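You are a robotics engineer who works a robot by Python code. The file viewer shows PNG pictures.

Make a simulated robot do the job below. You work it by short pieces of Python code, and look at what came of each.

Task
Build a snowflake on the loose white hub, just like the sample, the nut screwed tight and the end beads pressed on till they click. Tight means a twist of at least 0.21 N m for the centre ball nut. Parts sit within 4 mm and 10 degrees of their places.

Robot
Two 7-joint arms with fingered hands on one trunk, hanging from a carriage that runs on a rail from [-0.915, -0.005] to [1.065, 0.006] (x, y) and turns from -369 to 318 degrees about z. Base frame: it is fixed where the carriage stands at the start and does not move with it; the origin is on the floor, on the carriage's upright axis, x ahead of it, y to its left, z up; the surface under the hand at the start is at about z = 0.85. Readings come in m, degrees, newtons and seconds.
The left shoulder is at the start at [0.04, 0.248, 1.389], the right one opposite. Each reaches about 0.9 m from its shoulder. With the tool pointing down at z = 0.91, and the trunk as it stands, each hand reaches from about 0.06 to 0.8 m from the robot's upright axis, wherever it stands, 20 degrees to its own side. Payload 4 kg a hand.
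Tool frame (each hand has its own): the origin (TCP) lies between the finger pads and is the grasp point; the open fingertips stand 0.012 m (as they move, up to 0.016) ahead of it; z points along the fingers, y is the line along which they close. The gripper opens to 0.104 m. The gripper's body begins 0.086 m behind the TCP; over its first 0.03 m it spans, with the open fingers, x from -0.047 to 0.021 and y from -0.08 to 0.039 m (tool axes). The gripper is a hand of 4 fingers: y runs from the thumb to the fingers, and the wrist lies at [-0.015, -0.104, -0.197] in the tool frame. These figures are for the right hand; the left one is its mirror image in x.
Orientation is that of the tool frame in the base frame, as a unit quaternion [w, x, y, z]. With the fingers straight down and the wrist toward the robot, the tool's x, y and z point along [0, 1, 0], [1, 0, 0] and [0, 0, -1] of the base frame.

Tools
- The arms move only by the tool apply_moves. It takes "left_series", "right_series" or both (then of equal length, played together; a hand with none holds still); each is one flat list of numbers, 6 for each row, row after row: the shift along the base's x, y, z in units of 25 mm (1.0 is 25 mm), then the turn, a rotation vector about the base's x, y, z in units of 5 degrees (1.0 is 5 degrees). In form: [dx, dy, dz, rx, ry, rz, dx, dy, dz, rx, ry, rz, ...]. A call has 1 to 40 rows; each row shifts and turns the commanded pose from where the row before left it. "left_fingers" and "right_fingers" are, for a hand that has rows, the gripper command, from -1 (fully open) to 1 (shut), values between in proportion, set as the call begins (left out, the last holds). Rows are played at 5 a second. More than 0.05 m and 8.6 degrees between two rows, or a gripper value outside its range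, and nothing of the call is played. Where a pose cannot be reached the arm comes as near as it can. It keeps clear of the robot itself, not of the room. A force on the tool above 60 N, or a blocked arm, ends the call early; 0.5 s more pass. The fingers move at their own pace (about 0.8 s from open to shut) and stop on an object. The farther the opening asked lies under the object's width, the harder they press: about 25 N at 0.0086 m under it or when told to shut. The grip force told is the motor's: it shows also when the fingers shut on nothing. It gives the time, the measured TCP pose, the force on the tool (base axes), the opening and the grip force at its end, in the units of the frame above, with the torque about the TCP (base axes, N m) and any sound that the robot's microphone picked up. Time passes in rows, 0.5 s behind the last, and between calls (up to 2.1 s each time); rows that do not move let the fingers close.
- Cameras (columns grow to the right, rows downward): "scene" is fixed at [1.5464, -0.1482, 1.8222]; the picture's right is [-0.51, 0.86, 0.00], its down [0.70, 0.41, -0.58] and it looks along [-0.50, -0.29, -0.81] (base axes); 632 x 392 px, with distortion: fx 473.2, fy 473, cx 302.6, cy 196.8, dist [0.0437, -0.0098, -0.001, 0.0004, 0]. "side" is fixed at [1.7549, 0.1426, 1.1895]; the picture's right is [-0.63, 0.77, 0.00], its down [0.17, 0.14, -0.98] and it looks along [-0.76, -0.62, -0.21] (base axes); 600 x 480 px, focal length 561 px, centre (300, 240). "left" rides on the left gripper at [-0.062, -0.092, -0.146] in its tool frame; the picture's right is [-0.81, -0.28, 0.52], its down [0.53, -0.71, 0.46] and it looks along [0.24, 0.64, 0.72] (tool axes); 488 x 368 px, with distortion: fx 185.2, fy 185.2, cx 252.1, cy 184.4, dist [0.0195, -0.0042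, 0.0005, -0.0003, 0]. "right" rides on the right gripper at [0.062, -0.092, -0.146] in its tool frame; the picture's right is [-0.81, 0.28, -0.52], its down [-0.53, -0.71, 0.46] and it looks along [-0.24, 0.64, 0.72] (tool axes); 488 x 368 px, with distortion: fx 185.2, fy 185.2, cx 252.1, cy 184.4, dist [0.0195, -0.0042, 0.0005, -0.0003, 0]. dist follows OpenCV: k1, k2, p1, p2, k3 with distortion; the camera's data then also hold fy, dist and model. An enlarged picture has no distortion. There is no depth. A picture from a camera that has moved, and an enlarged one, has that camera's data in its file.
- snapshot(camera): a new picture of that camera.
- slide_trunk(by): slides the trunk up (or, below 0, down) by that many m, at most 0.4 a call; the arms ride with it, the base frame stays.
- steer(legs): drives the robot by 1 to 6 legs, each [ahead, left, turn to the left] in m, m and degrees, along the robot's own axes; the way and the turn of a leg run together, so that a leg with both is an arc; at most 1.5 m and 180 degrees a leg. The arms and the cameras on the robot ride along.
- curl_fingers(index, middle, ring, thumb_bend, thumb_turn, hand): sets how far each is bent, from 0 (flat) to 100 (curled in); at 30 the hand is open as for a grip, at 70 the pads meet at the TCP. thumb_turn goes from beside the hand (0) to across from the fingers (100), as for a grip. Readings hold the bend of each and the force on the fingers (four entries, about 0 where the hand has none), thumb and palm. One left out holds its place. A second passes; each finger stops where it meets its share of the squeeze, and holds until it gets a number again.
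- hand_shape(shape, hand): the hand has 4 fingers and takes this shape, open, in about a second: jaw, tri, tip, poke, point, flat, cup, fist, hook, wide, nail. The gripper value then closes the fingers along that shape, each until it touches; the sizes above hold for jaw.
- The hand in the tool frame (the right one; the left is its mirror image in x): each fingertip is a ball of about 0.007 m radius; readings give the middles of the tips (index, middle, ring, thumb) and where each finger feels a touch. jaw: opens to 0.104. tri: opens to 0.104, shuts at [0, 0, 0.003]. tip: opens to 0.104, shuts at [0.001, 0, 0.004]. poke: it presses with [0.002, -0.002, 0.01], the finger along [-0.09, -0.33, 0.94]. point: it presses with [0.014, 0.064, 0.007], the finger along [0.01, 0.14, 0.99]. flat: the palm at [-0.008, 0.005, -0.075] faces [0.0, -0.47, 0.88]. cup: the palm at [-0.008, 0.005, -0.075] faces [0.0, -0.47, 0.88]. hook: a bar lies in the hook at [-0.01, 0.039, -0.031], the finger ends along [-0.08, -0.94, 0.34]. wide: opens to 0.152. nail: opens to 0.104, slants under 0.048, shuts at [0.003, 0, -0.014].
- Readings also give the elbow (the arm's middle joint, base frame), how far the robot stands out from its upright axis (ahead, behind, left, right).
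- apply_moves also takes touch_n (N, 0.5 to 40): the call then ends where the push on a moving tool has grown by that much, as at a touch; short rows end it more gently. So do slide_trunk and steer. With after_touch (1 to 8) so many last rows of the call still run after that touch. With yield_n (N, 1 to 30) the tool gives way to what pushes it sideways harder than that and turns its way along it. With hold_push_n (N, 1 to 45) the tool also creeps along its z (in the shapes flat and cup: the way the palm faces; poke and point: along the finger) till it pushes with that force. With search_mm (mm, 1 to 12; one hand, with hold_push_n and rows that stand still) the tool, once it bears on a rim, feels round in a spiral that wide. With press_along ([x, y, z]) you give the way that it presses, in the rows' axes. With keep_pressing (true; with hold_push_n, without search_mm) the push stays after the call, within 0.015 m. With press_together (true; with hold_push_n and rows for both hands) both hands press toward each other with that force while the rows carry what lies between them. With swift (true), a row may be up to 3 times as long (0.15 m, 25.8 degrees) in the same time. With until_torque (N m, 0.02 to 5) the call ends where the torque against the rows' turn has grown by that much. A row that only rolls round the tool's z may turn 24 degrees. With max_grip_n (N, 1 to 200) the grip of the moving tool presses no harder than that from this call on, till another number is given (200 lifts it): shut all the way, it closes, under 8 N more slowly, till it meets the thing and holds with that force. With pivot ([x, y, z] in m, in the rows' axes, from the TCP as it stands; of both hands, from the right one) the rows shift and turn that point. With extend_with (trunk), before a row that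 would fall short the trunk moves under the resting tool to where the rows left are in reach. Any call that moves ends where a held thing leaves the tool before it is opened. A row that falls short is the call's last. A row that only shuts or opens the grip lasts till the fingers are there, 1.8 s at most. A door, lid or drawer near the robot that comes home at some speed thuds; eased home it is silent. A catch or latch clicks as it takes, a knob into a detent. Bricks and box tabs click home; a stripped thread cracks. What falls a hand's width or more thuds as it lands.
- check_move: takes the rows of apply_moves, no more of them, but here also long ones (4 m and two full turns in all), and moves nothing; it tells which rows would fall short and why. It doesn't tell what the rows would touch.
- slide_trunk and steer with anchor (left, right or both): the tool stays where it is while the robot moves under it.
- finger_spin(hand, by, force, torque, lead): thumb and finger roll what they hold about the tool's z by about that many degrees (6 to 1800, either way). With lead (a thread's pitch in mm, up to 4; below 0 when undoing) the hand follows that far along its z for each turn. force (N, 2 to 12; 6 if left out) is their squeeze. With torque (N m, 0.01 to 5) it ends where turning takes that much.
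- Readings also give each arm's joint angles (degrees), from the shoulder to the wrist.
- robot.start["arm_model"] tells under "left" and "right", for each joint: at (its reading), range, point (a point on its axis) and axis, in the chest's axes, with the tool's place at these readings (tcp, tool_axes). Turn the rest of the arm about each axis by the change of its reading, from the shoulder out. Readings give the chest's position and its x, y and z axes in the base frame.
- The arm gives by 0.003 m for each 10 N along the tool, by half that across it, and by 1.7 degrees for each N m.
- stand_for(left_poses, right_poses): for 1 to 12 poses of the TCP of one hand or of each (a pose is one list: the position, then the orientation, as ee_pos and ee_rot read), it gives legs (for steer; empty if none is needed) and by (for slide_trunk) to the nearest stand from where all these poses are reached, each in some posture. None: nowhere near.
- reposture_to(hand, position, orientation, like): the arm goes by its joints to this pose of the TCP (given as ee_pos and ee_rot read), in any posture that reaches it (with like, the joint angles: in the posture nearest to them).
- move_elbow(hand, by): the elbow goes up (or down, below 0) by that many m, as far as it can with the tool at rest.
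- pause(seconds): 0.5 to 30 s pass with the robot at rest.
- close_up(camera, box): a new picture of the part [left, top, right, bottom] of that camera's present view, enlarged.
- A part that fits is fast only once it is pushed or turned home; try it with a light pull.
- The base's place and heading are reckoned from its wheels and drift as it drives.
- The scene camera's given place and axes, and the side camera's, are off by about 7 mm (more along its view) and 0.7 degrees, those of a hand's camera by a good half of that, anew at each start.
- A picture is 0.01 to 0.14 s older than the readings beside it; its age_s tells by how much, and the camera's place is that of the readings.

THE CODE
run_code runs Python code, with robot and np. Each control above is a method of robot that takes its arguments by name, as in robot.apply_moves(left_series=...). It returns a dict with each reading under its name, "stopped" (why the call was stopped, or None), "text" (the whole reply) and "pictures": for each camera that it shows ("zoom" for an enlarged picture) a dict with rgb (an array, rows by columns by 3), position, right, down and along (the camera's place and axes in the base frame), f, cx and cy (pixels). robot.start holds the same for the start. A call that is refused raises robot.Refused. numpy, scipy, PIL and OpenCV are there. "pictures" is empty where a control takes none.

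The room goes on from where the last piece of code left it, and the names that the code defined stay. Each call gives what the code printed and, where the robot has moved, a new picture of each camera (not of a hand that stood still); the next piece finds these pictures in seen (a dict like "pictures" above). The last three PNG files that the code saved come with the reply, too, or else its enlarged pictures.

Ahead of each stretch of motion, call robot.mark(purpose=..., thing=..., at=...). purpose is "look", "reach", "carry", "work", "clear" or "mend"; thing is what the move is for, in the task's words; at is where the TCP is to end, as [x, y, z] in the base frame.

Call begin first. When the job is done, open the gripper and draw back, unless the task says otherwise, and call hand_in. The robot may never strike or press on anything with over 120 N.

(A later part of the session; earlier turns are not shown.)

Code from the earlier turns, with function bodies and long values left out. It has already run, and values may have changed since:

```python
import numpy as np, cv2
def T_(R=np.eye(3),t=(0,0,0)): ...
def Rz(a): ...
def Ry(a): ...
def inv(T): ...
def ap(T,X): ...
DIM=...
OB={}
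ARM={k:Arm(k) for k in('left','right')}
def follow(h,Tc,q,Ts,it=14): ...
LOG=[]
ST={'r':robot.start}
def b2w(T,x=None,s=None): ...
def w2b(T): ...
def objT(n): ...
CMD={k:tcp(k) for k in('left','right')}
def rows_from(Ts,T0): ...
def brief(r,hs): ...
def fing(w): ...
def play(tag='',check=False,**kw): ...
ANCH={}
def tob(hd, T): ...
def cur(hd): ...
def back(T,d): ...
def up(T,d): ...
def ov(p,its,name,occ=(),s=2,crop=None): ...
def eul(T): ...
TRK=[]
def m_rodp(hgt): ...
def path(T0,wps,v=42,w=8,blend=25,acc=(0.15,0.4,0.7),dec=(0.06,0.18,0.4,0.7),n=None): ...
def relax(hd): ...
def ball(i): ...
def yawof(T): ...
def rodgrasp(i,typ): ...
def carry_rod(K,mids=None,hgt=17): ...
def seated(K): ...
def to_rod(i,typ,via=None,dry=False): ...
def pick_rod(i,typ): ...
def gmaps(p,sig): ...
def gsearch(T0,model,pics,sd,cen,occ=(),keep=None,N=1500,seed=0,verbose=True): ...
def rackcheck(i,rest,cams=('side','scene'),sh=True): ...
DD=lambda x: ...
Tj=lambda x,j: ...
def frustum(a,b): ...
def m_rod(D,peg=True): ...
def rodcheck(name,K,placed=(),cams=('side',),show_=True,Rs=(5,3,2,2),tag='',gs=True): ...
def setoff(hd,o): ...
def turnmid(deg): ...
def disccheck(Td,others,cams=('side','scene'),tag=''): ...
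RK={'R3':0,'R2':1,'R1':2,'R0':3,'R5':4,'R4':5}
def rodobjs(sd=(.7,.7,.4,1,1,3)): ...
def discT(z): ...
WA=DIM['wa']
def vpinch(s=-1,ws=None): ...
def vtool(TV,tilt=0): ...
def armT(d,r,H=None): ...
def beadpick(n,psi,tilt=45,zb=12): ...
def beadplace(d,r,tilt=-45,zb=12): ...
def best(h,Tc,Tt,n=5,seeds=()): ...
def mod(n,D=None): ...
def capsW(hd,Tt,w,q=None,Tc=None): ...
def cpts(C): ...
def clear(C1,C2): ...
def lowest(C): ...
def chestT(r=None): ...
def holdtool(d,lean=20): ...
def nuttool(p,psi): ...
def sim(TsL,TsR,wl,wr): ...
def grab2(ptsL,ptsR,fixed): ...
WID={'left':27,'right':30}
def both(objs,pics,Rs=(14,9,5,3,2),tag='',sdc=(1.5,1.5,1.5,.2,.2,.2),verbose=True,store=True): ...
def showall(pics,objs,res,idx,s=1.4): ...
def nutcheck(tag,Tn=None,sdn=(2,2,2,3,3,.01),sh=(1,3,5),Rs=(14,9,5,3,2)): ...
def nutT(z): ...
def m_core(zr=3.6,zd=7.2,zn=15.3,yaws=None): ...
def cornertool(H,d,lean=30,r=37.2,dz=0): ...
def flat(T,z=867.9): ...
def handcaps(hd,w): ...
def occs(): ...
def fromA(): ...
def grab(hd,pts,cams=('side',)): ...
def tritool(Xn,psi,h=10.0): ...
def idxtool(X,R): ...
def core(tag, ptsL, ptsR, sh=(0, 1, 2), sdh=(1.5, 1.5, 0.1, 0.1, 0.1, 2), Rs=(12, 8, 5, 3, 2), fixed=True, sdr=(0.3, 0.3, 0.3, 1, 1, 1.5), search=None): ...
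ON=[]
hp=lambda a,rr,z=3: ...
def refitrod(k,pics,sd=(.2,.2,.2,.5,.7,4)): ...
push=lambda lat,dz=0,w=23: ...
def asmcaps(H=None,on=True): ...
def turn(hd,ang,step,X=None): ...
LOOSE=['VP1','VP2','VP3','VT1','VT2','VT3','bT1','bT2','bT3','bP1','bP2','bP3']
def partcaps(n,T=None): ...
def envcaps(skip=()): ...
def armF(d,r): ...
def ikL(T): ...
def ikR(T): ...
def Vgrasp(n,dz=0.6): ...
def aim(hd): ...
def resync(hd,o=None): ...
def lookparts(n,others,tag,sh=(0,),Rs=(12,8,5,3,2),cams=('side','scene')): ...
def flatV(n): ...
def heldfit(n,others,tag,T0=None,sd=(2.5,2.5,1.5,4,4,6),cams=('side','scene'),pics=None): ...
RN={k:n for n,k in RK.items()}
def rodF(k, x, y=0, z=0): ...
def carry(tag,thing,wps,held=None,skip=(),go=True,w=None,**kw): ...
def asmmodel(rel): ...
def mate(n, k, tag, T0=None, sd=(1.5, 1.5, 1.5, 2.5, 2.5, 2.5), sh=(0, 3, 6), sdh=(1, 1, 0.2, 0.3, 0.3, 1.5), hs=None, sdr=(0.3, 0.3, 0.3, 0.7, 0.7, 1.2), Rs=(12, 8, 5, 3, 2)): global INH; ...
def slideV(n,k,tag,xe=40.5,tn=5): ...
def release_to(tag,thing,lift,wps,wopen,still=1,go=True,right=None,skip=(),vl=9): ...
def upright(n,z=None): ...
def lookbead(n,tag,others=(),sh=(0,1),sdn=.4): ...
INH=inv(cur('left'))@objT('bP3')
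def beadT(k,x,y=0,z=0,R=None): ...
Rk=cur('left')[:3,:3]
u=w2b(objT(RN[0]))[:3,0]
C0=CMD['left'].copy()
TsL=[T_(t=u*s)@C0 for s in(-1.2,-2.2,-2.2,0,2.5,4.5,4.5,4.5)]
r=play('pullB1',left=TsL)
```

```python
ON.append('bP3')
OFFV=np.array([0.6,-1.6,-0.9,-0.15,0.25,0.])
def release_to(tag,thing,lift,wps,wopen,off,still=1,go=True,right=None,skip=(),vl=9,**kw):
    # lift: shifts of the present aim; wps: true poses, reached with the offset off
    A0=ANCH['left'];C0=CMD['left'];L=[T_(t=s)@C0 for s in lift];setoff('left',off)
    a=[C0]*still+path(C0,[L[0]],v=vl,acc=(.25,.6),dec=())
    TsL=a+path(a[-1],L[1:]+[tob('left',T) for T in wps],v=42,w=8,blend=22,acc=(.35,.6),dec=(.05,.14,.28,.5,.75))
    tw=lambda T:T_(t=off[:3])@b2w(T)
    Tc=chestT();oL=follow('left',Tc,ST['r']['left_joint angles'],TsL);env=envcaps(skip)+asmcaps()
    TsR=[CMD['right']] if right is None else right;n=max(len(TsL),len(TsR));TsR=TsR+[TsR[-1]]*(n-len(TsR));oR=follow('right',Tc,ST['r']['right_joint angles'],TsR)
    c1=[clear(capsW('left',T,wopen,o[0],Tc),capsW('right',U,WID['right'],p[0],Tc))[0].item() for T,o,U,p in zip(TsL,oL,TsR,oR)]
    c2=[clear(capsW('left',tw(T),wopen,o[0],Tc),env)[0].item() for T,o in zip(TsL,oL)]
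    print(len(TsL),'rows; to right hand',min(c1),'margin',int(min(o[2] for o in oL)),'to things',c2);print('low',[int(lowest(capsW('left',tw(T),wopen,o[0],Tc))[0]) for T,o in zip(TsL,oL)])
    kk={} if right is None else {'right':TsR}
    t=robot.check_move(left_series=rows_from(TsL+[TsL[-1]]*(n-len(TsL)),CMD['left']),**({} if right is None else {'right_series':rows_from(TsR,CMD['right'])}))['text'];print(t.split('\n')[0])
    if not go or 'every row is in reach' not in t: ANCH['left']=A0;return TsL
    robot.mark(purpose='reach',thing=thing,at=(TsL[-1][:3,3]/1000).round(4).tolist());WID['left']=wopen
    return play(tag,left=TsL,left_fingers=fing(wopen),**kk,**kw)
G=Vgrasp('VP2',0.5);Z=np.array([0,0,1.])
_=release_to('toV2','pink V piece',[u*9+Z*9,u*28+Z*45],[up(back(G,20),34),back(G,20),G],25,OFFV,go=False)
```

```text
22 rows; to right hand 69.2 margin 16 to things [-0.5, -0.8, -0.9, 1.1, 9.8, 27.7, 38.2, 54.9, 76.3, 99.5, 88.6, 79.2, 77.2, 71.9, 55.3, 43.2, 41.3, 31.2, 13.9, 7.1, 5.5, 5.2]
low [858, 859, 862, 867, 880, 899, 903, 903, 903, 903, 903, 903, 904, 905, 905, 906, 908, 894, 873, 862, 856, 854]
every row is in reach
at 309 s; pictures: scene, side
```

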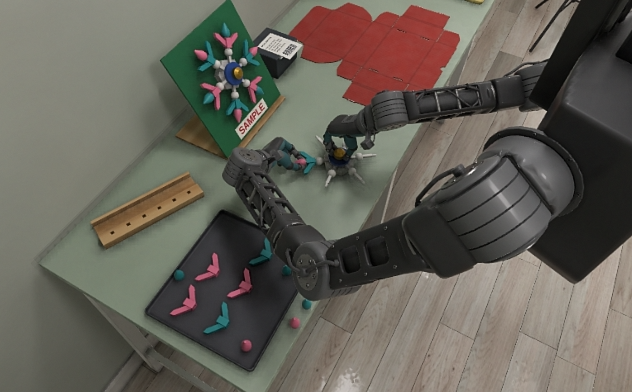

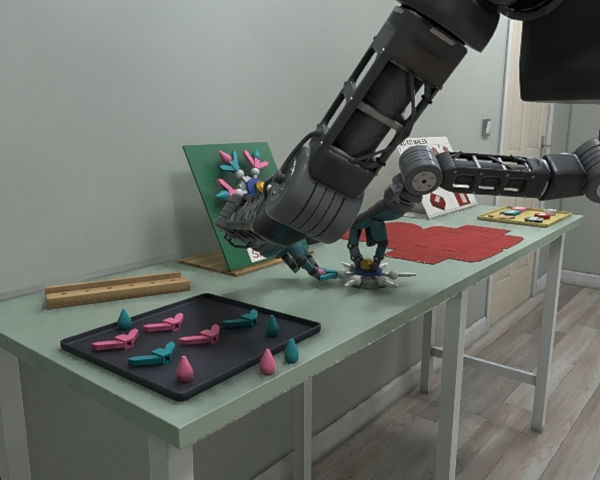

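```python
r=release_to('toV2','pink V piece',[u*9+Z*9,u*28+Z*45],[up(back(G,20),34),back(G,20),G],25,OFFV);print(r['left_fingertips'],r.get('left_touch'))
def lookV(n,others,tag):
    pics=lookparts(n,others,tag,sh=None,Rs=(16,10,6,3,2));flatV(n)
    tp=ap(inv(objT(n))@cur('left'),np.array(ST['r']['left_fingertips'])[[0,3]]*1000)-vpinch()*[1,1,0]
    print('tips (along wing, across, up)',(tp@Rz(-WA)).round(1).tolist())
    ov(pics[0],[(objT(n),mod(n))],'a.png',occs(),1.3);ov(pics[-2],[(objT(n),mod(n))],'b.png',occs(),1.2);return pics
pics=lookV('VP2',['VP3','VP1','VT1'],'downV2')
p=grab('right',[hp(0,90)],())[0];ov(p,[(objT(n),mod(n)) for n in ON],'c.png',occs(),1.3)
```

```text
22 rows; to right hand 69.2 margin 16 to things [-0.5, -0.8, -0.9, 1.1, 9.8, 27.7, 38.2, 54.9, 76.3, 99.5, 88.6, 79.2, 77.2, 71.9, 55.3, 43.2, 41.3, 31.2, 13.9, 7.1, 5.5, 5.2]
low [858, 859, 862, 867, 880, 899, 903, 903, 903, 903, 903, 903, 904, 905, 905, 906, 908, 894, 873, 862, 856, 854]
every row is in reach
left W [1205.2 -573.4  867.3] meas-cmd [-0.33  0.03  0.12  0.06  0.64 -0.07] F [0.3, 0.3, -0.2] M [0.04, 0.03, -0.01] w 0.0264 g 0.1 ff [0.0, 0.0, 0.0, 0.1, 0.1, 0.0] elb [1.2817, -0.3522, 1.1757] q [41.2, 38.7, -39.2, 43.3, 78.7, -103.9, -124.8]
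t 314.3 chest [0.9409, 0.0065, 1.3585] stopped None ["left joints allow a turn about the tool's z of: [50.0, -320.0]"]
[[-0.0008, 0.0202, 0.0039], [0.0093, -0.0039, -0.0481], [0.0252, -0.0074, -0.0548], [-0.0012, -0.0203, 0.0023]] None
n 3573 med 0.52 worst 0.72
left err [ 0.08 -0.17  0.63  0.17  0.42 -0.03] true-cmd [ 0.68 -1.77 -0.27  0.02  0.67 -0.03]
VP2 [1228.47 -550.14  861.56  -87.36   -0.01    0.04] moved [ 0.21  0.37  0.11 -0.03 -0.03  0.2 ]
tips (along wing, across, up) [[-0.5, -19.5, 1.7], [-0.4, 21.0, 3.1]]
at 314 s; pictures: scene, left, side, a.png, b.png, c.png
```

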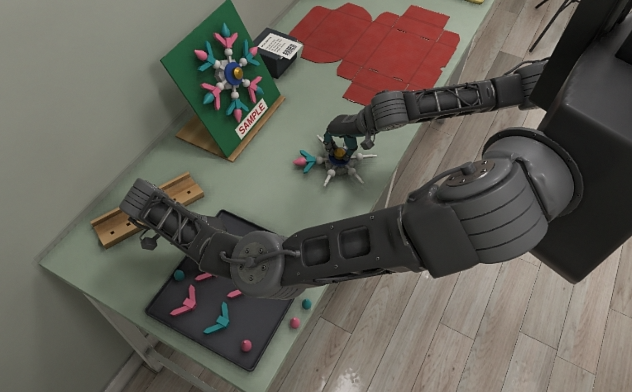

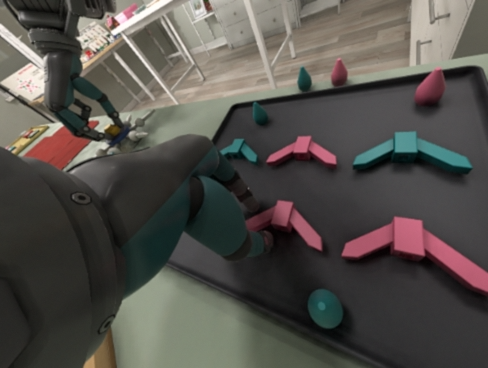

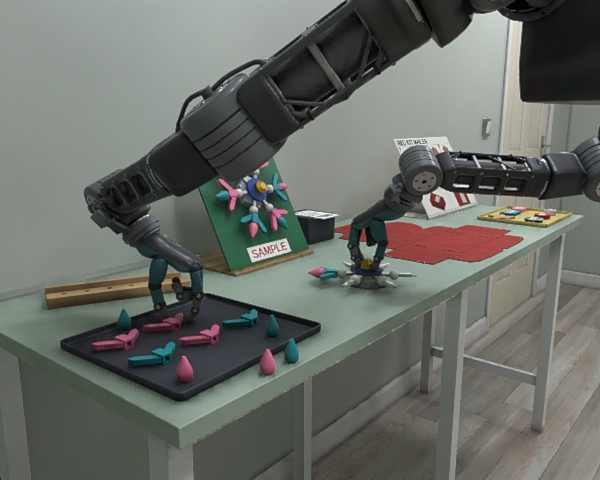

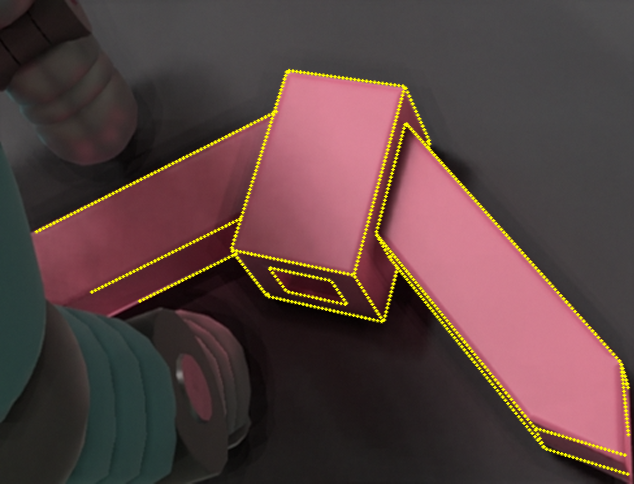

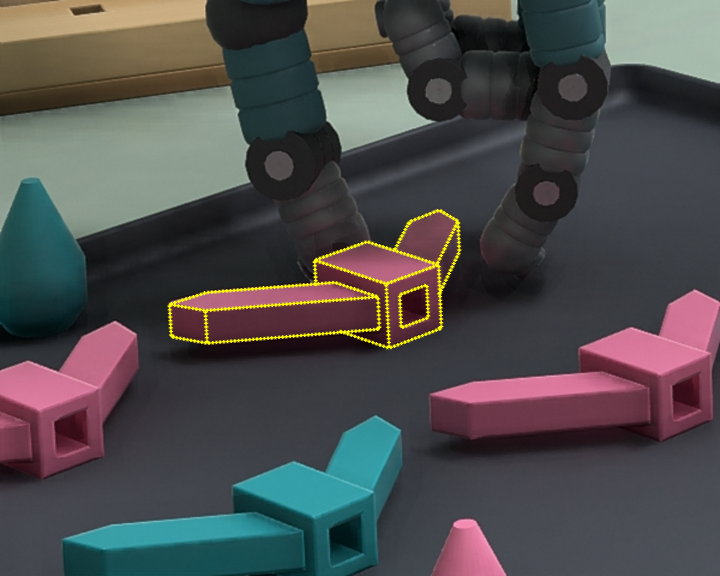

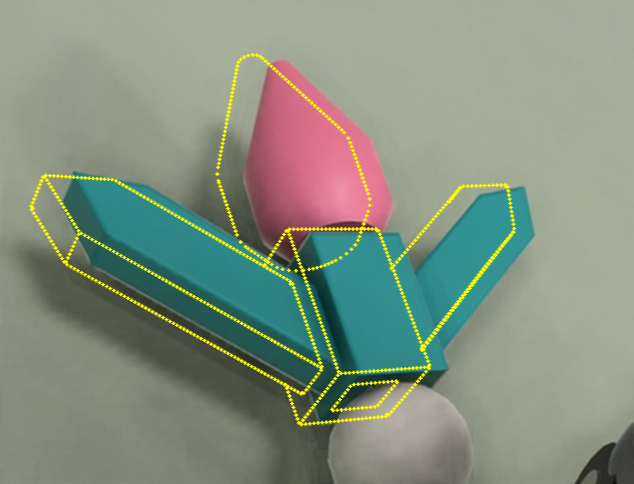

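```python
def closeV(n,others,tag,dz):
    T1=up(CMD['left'],dz);r=play(tag,left=[T1]*3,left_fingers=1.0,max_grip_n=16);WID['left']=11;print(r['left_fingertips'],r.get('left_touch'))
    global INH
    pics=heldfit(n,others,tag);INH=inv(cur('left'))@objT(n);print('pinch point in tool',ap(INH,vpinch()).round(2))
    ov(pics[0],[(objT(n),mod(n))],'a.png',occs(),1.3);return pics
def rep():
    H=objT('hub')
    for n in ON:
        P=objT(n) if n[0]=='V' else objT(n)@T_(Ry(-90));q=ap(inv(H),P[:3,3]);k=int(round(np.degrees(np.arctan2(q[1],q[0]))/60))%6
        e=inv(H@T_(Rz(60*k))@T_(t=(0,0,3.6)))@P
        print(' ',n,'arm',k,'r,side,up',e[:3,3].round(1),'yaw,up',np.degrees(e[1:3,0]).round(1),('roll %.1f'%eul(e)[5]) if n[0]=='V' else 'tip '+str(ap(e,(34,0,0)).round(1)))
pics=closeV('VP2',['VP3','VP1','VT1'],'closeV2',-0.9)
pics=core('c2',[],[hp(0,85),hp(60,70),hp(120,70),hp(180,60)],sh=None,search=(1,1,.1,.1,.1,2),Rs=(14,9,5,3,2));rep()
its=[(objT(n),mod(n)) for n in ON]+[(objT(n),m_rod(DIM,False)) for n in RK]
ov(pics[0],its,'b.png',occs(),1.3);ov(pics[-1],its,'c.png',occs(),1.3)
```

```text
left W [1206.1 -575.3  866.6] meas-cmd [ 0.57 -1.87  0.32  0.06  0.64 -0.07] F [0.7, 0.1, -0.5] M [0.0, -0.01, -0.01] w 0.0072 g 16.2 ff [15.2, 0.1, 0.0, 0.0, 15.2, 0.0] elb [1.2802, -0.3544, 1.1752] q [41.4, 38.5, -39.3, 43.0, 78.6, -103.8, -125.0]
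t 316.4 chest [0.9409, 0.0065, 1.3585] stopped None ["left joints allow a turn about the tool's z of: [50.0, -320.0]"]
[[-0.0013, 0.0102, 0.0044], [0.009, -0.003, -0.0568], [0.0247, -0.0058, -0.0643], [-0.0008, -0.0102, 0.0036]] [[-0.0013, 0.0053, 0.0029], None, None, [-0.0007, -0.0044, 0.003]]
search [-0.89  1.12  1.01  0.98 -0.   -0.28] score 1.9
n 3383 med 0.48 worst 1.27
left err [-0.05 -0.72  0.38  0.01  0.11  0.06] true-cmd [ 0.63 -2.49  0.11  0.03  0.78  0.03]
VP2 [1229.38 -549.86  862.82  -87.64    0.08    1.07] moved [ 0.91  0.28  1.22  0.12 -1.06 -0.29]
pinch point in tool [-1.87  0.96  3.5 ]
search [-0.83 -1.    0.02 -0.02 -0.03 -1.45] score 2.09
n 2947 med 0.31 worst 0.36
right err [-0.37  0.62  0.99 -0.03 -0.03 -0.2 ] true-cmd [ 0.98 -3.03  4.07 -0.76  0.02 -0.17]
hub [ 801.82 -468.24  867.86  -53.77   -0.14    0.05] nut [ 0.05  0.17 15.1 ] tips {0: [0.5, 0.0], 1: [-0.2, 0.1], 2: [-0.4, 0.3], 3: [0.4, 0.6], 4: [0.3, 0.5], 5: [-1.1, 0.5]}
  VT3 arm 0 r,side,up [63.   0.3 -0.4] yaw,up [2.2 0.2] roll -0.2
  bP3 arm 0 r,side,up [89.   0.9  0. ] yaw,up [0.6 0.4] tip [123.    1.2   0.3]
at 316 s; pictures: scene, left, side, a.png, b.png, c.png
```

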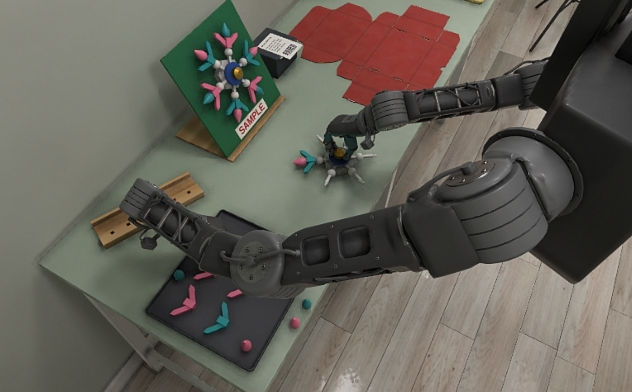

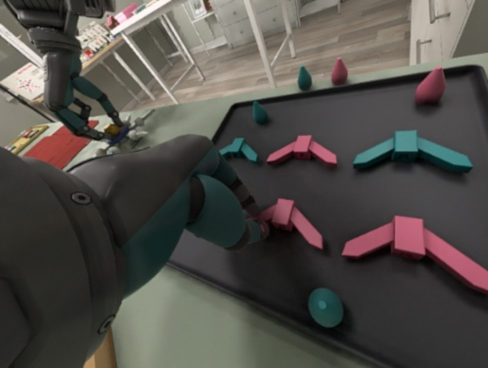

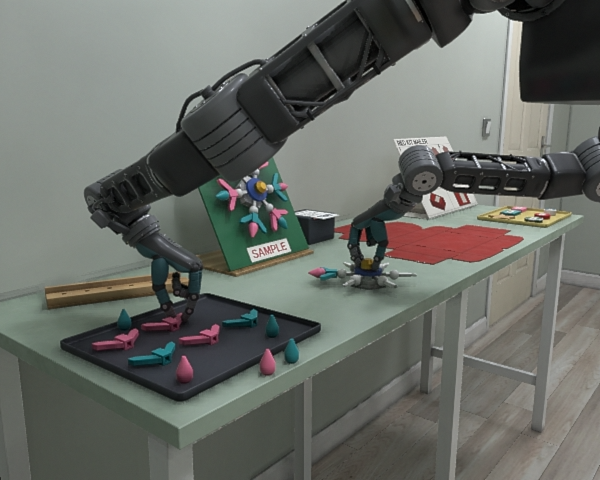

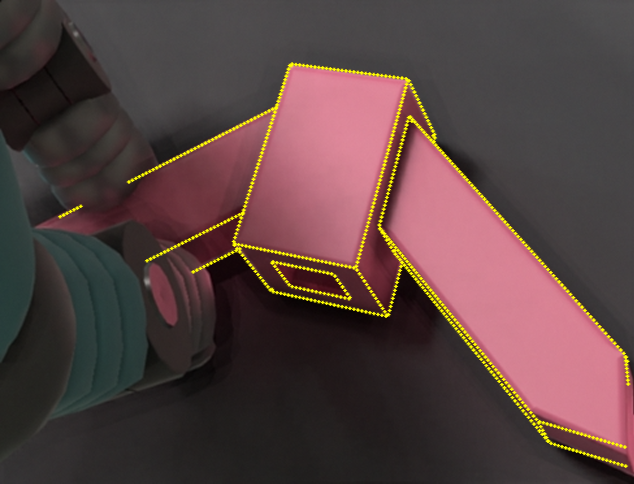

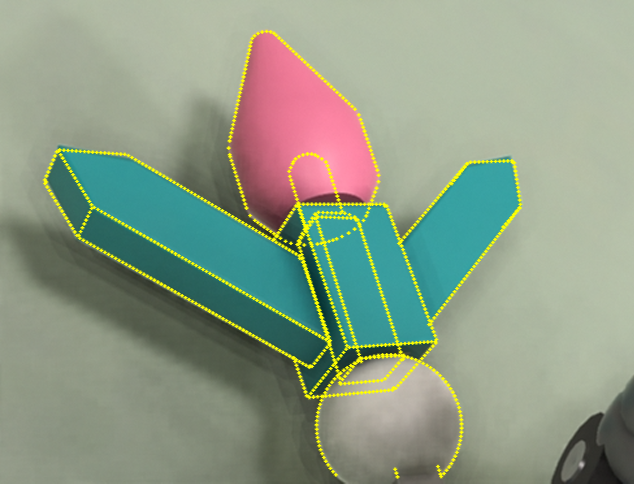

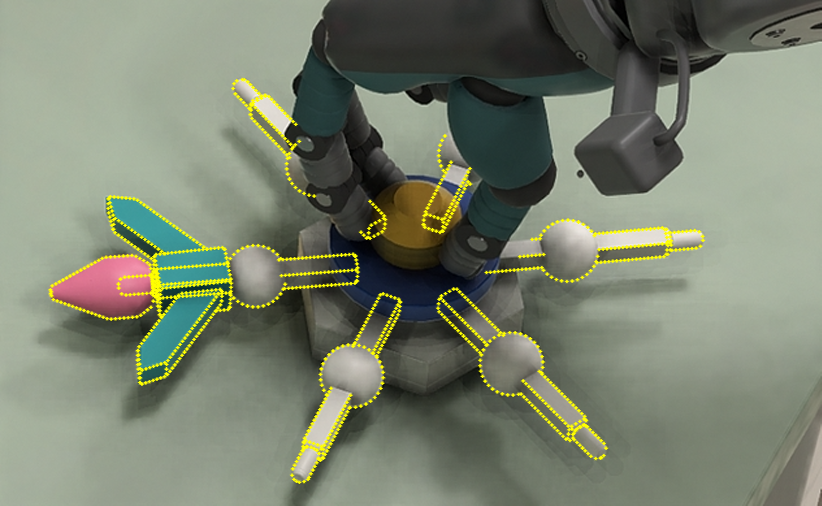

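```python
OFFH=np.array([-0.4,-1.7,0.3,-0.3,0.2,0.])
def carryV(n,k,tag,go=True,h=56):
    T0=b2w(CMD['left']);A0=ANCH['left'];setoff('left',OFFH);T0=cur('left')
    wps=[up(T0,h),rodF(k,114,0,38)@inv(INH),rodF(k,98,0,1)@inv(INH),rodF(k,83.5)@inv(INH)]
    r=carry(tag,('teal' if n[1]=='T' else 'pink')+' V piece',wps,held=n,skip=[n],go=go)
    if isinstance(r,list): ANCH['left']=A0
    else: LOOSE.remove(n)
    return r
r=carryV('VP2',1,'carryV2')
pics=mate('VP2',1,'preV2')
```

```text
19 rows; to right hand 64.6 margin 13 to things [10.3, 20.0, 44.7, 56.5, 49.3, 45.0, 40.9, 38.9, 38.1, 44.0, 52.4, 66.2, 83.3, 70.7, 49.1, 23.7, 11.8, 4.8, 2.5]
z [872, 888, 915, 921, 920, 920, 919, 918, 918, 917, 916, 916, 915, 914, 911, 889, 877, 875, 875]
every row is in reach
left W [ 934.1 -475.8  874.3] meas-cmd [-1.31  0.64 -1.41 -0.26 -0.2   0.01] F [-0.2, 0.4, -0.1] M [-0.01, 0.0, 0.02] w 0.0071 g 15.9 ff [14.8, 0.1, 0.0, 0.1, 14.9, 0.1] elb [1.3083, -0.1895, 1.0748] q [1.0, 32.4, -27.4, 108.2, 32.4, -54.0, 7.3]
t 320.7 chest [0.9409, 0.0065, 1.359] stopped None ["left joints allow a turn about the tool's z of: [190.0, -70.0]"]
search [-0.54 -0.36 -0.44 -0.4  -0.82  0.16] score 2.4
n 5047 med 0.32 worst 0.73
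left err [-0.23 -0.19 -0.04 -0.03 -0.09 -0.04] true-cmd [-0.7  -0.76 -1.45 -0.28 -0.05 -0.17]
right err [ 0.06 -0.05 -0.08 -0.    0.09 -0.07] true-cmd [ 1.02 -3.23  3.42 -0.57  0.13 -0.2 ]
VP2 on rod 1 xyz, yaw pitch roll [83.05 -1.67 -2.24 -0.86 -1.01 -0.42]
hub [ 801.72 -468.22  867.87  -52.56   -0.02    0.11] rod in hub [-0.15  0.02  0.25 -0.11  0.26 -0.42] pinch in tool [-1.76  1.33  3.83]
at 321 s; pictures: scene, left, side, a.png, b.png, c.png
```

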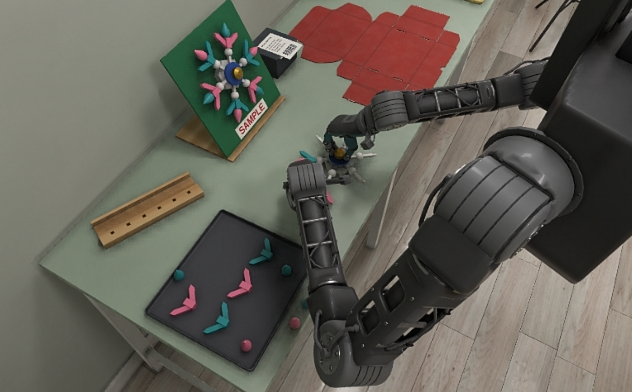

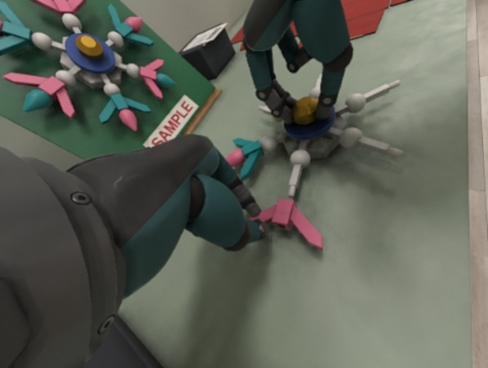

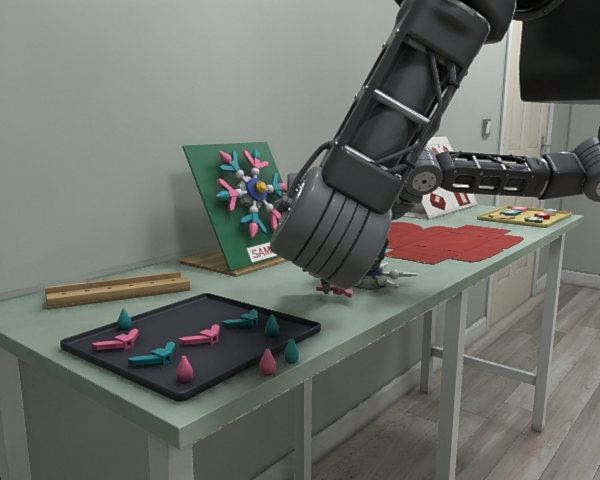

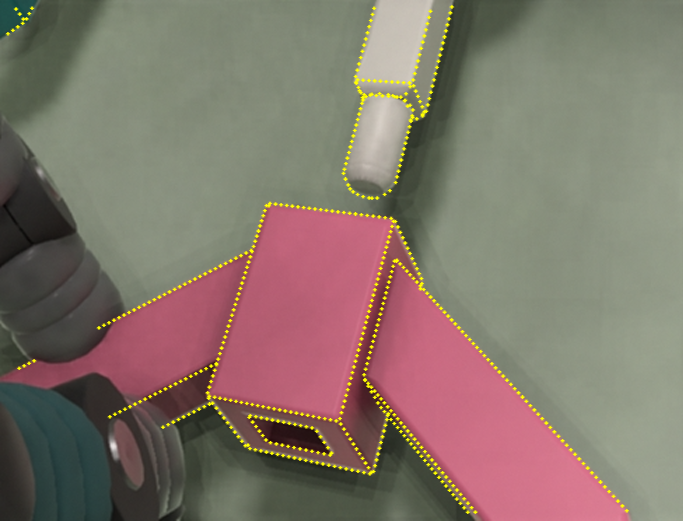

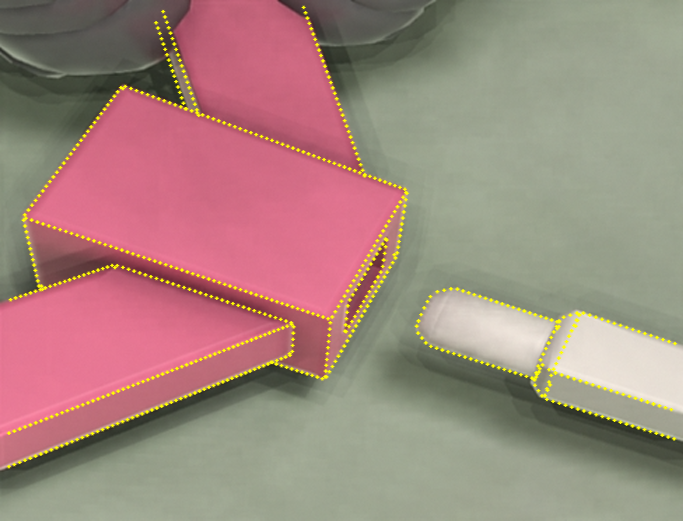

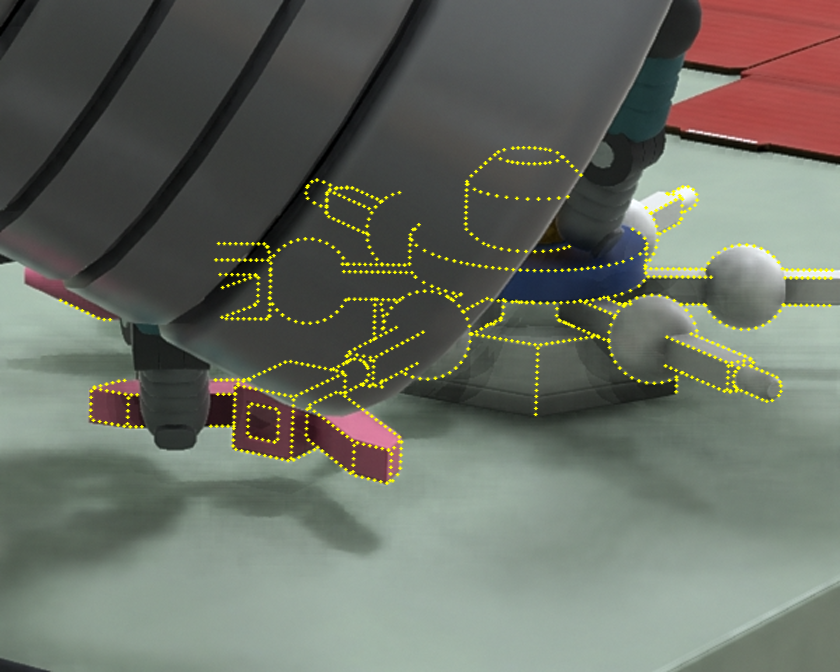

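```python
r=slideV('VP2',1,'slideV2')
pics=mate('VP2',1,'onV2')
```

```text
left W [ 893.2 -480.2  876.4] meas-cmd [-0.23 -0.34 -1.02 -0.46  0.04 -0.06] F [0.2, 0.6, -0.5] M [0.01, -0.04, 0.03] w 0.0071 g 16.3 ff [14.7, 0.1, 0.0, 0.0, 15.0, 0.0] elb [1.2748, -0.199, 1.066] q [4.5, 26.8, -29.9, 105.2, 28.5, -55.2, 9.4]
t 323.6 chest [0.9409, 0.0065, 1.359] stopped None ["left joints allow a turn about the tool's z of: [190.0, -40.0]"]
right W [ 802.3 -466.1  893.3] meas-cmd [ 1.   -1.12  2.37 -0.39 -0.03 -0.07] F [0.2, -0.2, 6.1] M [0.0, -0.02, 0.0] w 0.0213 g 24.7 ff [12.7, 13.5, 0.0, 0.1, 26.5, 0.0] elb [0.5629, -0.0925, 1.0956] q [31.2, 18.7, -65.5, 96.9, 6.2, -71.3, 55.3]
t 323.6 chest [0.9409, 0.0065, 1.359] stopped None ["left joints allow a turn about the tool's z of: [190.0, -40.0]"]
search [-0.1  -0.11 -0.63  0.05  0.04 -1.58] score 2.15
n 4493 med 0.34 worst 1.1
left err [ 0.01  0.03 -0.06 -0.08  0.09  0.02] true-cmd [ 0.48 -0.92 -0.87 -0.52  0.09 -0.13]
right err [ 0.   -0.04  0.03 -0.01  0.01  0.03] true-cmd [ 0.94 -3.33  3.52 -0.57  0.18 -0.12]
VP2 on rod 1 xyz, yaw pitch roll [42.29  0.33  0.31 -1.64  0.87 -0.37]
hub [ 801.61 -468.32  867.79  -52.68    0.06    0.21] rod in hub [-0.15 -0.07  0.15  0.02  0.11 -0.36] pinch in tool [-1.6   1.53  4.3 ]
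at 324 s; pictures: scene, left, side, a.png, b.png, c.png
```

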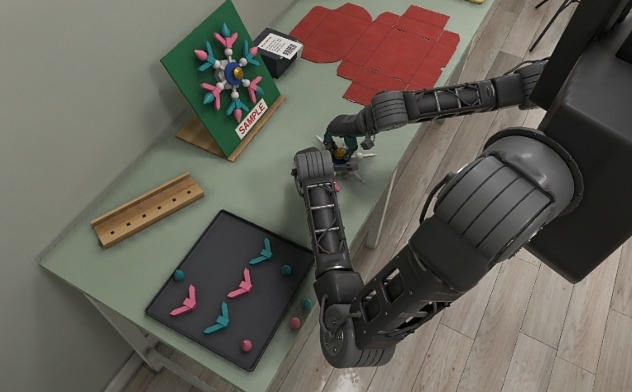

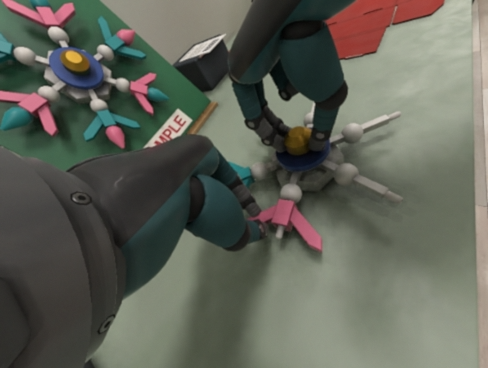

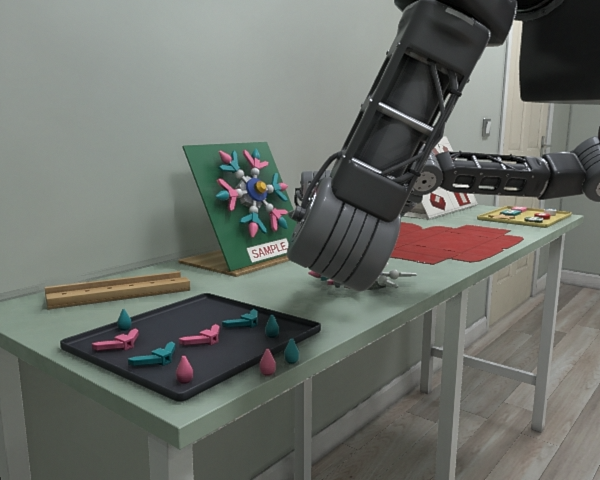

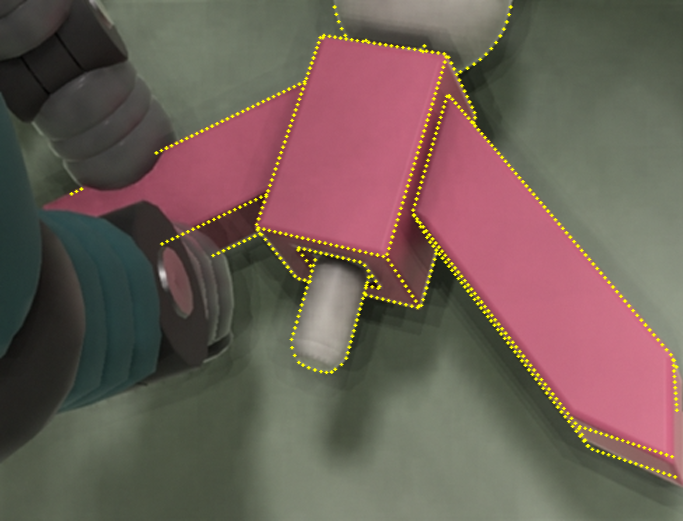

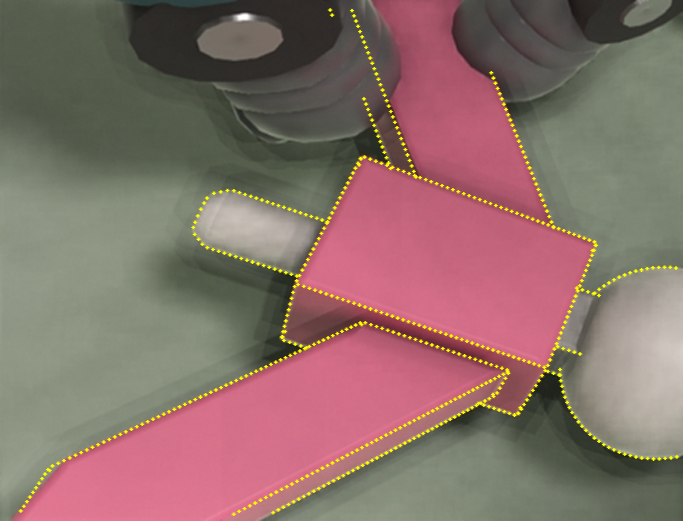

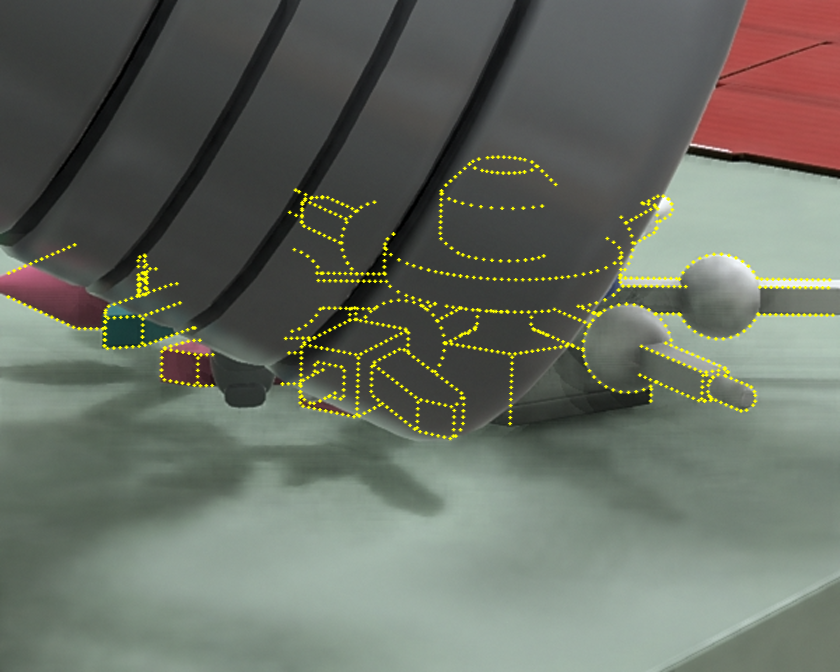

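```python
T1=tob('left',rodF(1,39.9)@inv(INH)@T_());u=w2b(objT(RN[1]))[:3,0]
r=play('homeV2',left=[T_(t=-u*2.3)@CMD['left']])
OB['VP2']=rodF(1,40.5);ON.append('VP2')
OFFB=np.array([1.2,-1.3,0.6,-0.3,0.15,0.05]);ZB=11.6
print(eul(objT('bT2')))
for psi in(-150,-165):
    G=beadpick('bT2',psi,45,ZB)
    print(clear(capsW('left',G,31),envcaps(['bT2'])))
    _=release_to('toB2','teal bead',[Z*14,u*14+Z*42],[up(G,58),up(G,32)],17,OFFB,go=False)
```

```text
left W [ 892.4 -480.6  876.5] meas-cmd [ 1.25 -0.46 -0.92 -0.46  0.04 -0.06] F [1.6, 0.4, 1.0] M [0.0, -0.02, 0.01] w 0.0071 g 16.0 ff [14.5, 0.0, 0.1, 0.0, 15.5, 0.0] elb [1.2723, -0.1989, 1.0648] q [4.7, 26.4, -30.1, 104.9, 28.2, -55.2, 9.5]
t 324.1 chest [0.9401, 0.0057, 1.358] stopped None ["left joints allow a turn about the tool's z of: [190.0, -40.0]"]
[1146.6  -420.02  854.14   -0.      0.      0.  ]
(np.float64(28.3), 0, 9)
17 rows; to right hand 20.9 margin 8 to things [1.3, 1.8, 3.8, 8.8, 17.2, 30.6, 46.0, 70.9, 96.9, 85.8, 57.6, 34.5, 27.2, 22.0, 13.4, 9.1, 7.7]
low [866, 868, 872, 880, 892, 907, 909, 909, 910, 911, 912, 914, 915, 907, 897, 891, 889]
every row is in reach
(np.float64(25.9), 5, 15)
18 rows; to right hand 20.9 margin 10 to things [1.3, 1.8, 3.8, 8.8, 16.9, 30.4, 43.0, 63.7, 87.0, 90.1, 73.5, 49.4, 31.1, 26.8, 21.8, 13.2, 9.1, 7.7]
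low [866, 868, 872, 880, 892, 906, 908, 909, 909, 910, 911, 912, 914, 914, 906, 896, 891, 889]
every row is in reach
at 324 s; pictures: scene, side
```

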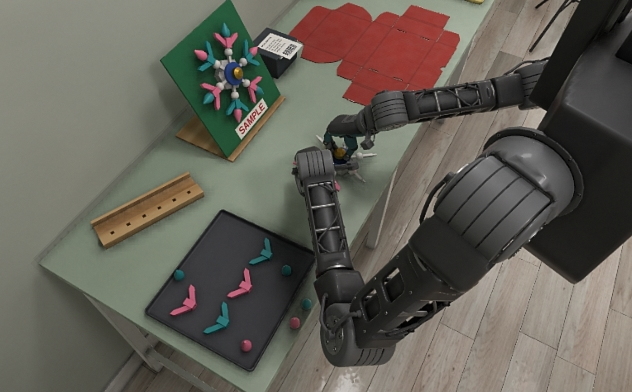

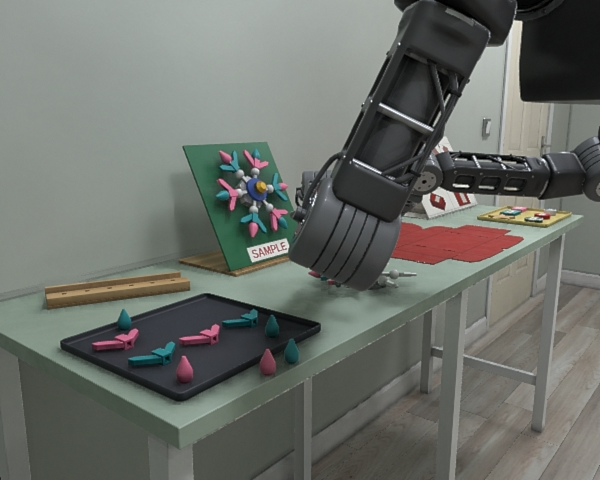

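```python
print(np.round(ARM['left'].rng).tolist())
def scanb(n,psis=(-150,-165,-180,-195,-210),tilt=45):
    for psi in psis:
        G=beadpick(n,psi,tilt,ZB);Ts=path(CMD['left'],[w2b(up(G,58)),w2b(G)]);o=follow('left',chestT(),ST['r']['left_joint angles'],Ts)
        t=robot.check_move(left_series=rows_from(Ts,CMD['left']))['text'].split('\n')[0]
        print(n,psi,int(min(p[2] for p in o)),np.round(o[-1][0]),clear(capsW('left',G,31),envcaps([n])),t[:90])
for n in('bT2','bT3','bP2','bP1','bT1'): scanb(n)
```

```text
[[-66.0, 170.0], [-23.0, 147.0], [-147.0, 147.0], [2.0, 144.0], [-164.0, 164.0], [-115.0, 115.0], [-172.0, 172.0]]
bT2 -150 9 [-16.  71. -49. 125. -43. -52.  47.] (np.float64(28.3), 0, 9) every row is in reach
bT2 -165 11 [-18.  78. -49. 123. -53. -37.  54.] (np.float64(25.9), 5, 15) every row is in reach
bT2 -180 3 [-51.  60.  -4. 120. -30.  -4.  10.] (np.float64(26.2), 5, 15) every row is in reach
bT2 -195 0 [-49.  69.  -4. 115. -21.  10.   0.] (np.float64(31.8), 5, 15) every row is in reach
bT2 -210 23 [ 20.  86. -81. 109.  12.  23. -29.] (np.float64(30.7), 12, 15) every row is in reach
bT3 -150 5 [-15.  79. -66. 128. -58. -61.  63.] (np.float64(12.6), 3, 18) every row is in reach
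bT3 -165 6 [-15.  85. -67. 125. -70. -49.  69.] (np.float64(8.6), 3, 18) every row is in reach
bT3 -180 0 [-65.  29.  15. 122. -77.  21.  36.] (np.float64(3.3), 4, 18) every row is in reach
bT3 -195 0 [-49.   5.  31. 118. -95.  65.  31.] (np.float64(-1.3), 4, 18) every row is in reach
bT3 -210 0 [-46.  14.  30. 113. -91.  75.  25.] (np.float64(-3.3), 4, 19) every row is in reach
bP2 -150 6 [-14.  86. -71. 125. -63. -60.  74.] (np.float64(-2.9), 2, 17) every row is in reach
bP2 -165 0 [-66.  34.  15. 122. -41.   5.   9.] (np.float64(-0.2), 1, 16) every row is in reach
bP2 -180 0 [-50.  -2.  37. 118. -94.  60.  34.] (np.float64(2.7), 1, 16) every row is in reach
bP2 -195 0 [-46.   5.  39. 113. -92.  73.  27.] (np.float64(8.9), 1, 16) every row is in reach
bP2 -210 0 [-45.  15.  36. 107. -88.  80.  21.] (np.float64(13.6), 0, 16) every row is in reach
bP1 -150 0 [-66.  37.  22. 116.  27.  -1. -43.] (np.float64(37.2), 0, 6) every row is in reach
bP1 -165 0 [-48.  11.  39. 110. -89.  46.  45.] (np.float64(42.4), 0, 6) every row is in reach
bP1 -180 0 [-38.   9.  46. 104. -91.  69.  35.] (np.float64(48.0), 0, 6) every row is in reach
bP1 -195 0 [-38.  19.  44.  96. -85.  78.  26.] (np.float64(53.5), 0, 6) every row is in reach
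bP1 -210 24 [ -3.  94. -69.  89.  18.  53. -37.] (np.float64(48.0), 3, 6) every row is in reach
bT1 -150 31 [-17.  63. -16.  95.  -4. -13.  10.] (np.float64(8.3), 4, 2) every row is in reach
bT1 -165 32 [-10.  72. -29.  89.  20.   5. -13.] (np.float64(14.7), 4, 2) every row is in reach
bT1 -180 33 [ -13.   35.   17.   81.   91.  -51. -131.] (np.float64(20.7), 5, 0) every row is in reach
bT1 -195 26 [  -4.   36.   19.   70.   92.  -69. -146.] (np.float64(24.8), 5, 0) every row is in reach
bT1 -210 13 [   6.   41.   11.   57.   95.  -82. -159.] (np.float64(19.8), 1, 2) every row is in reach
at 324 s; pictures: scene, side
```

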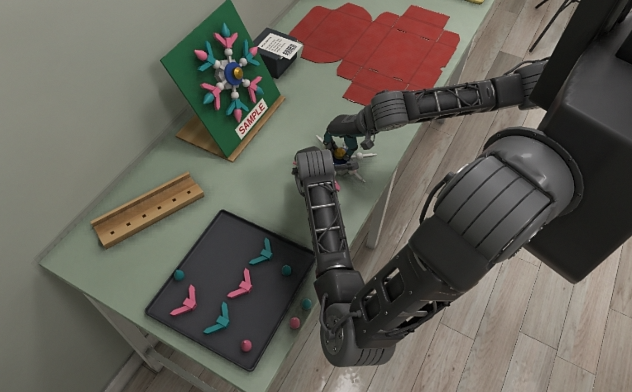

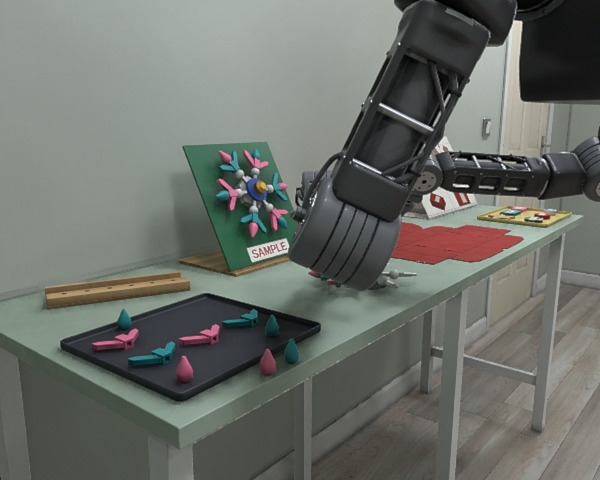

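```python
PSI=-160;G=beadpick('bT2',PSI,45,ZB)
r=release_to('toB2','teal bead',[Z*14,u*14+Z*42],[up(G,58),up(G,32)],17,OFFB)
pics=lookbead('bT2','hovB2',others=['VT2','VP3'],sh=(0,3),sdn=.7)
```

```text
17 rows; to right hand 20.9 margin 9 to things [1.3, 1.8, 3.8, 8.8, 17.7, 31.5, 46.7, 71.5, 97.4, 84.2, 56.9, 34.0, 26.9, 22.4, 13.7, 9.2, 7.7]
low [866, 868, 872, 880, 893, 907, 909, 909, 910, 911, 912, 913, 914, 907, 897, 891, 889]
every row is in reach
left W [1144.3 -417.9  899. ] meas-cmd [-0.79 -1.59 -0.53 -0.52 -0.03 -0.47] F [-0.5, -0.4, -0.5] M [-0.01, -0.02, 0.02] w 0.0176 g 0.0 ff [0.0, 0.0, 0.0, 0.1, 0.0, 0.0] elb [1.4433, -0.0503, 1.204] q [-51.2, 50.1, -3.2, 129.3, -26.1, -24.7, 6.4]
t 328.5 chest [0.9401, 0.0057, 1.3578] stopped None ["left joints allow a turn about the tool's z of: [210.0, -40.0]"]
n 1829 med 0.33 worst 0.52
left err [-0.47 -1.48 -1.88 -0.16 -0.19 -0.24] true-cmd [ 0.73 -2.78 -1.28 -0.46 -0.04 -0.19]
bT2 moved [-0.23 -0.25  0.  ]
tips from the bead base (lean way, pinch way, up) [[1.8, -14.9, 41.3], [0.9, 15.6, 41.6]]
at 329 s; pictures: scene, left, side, a.png, b.png
```

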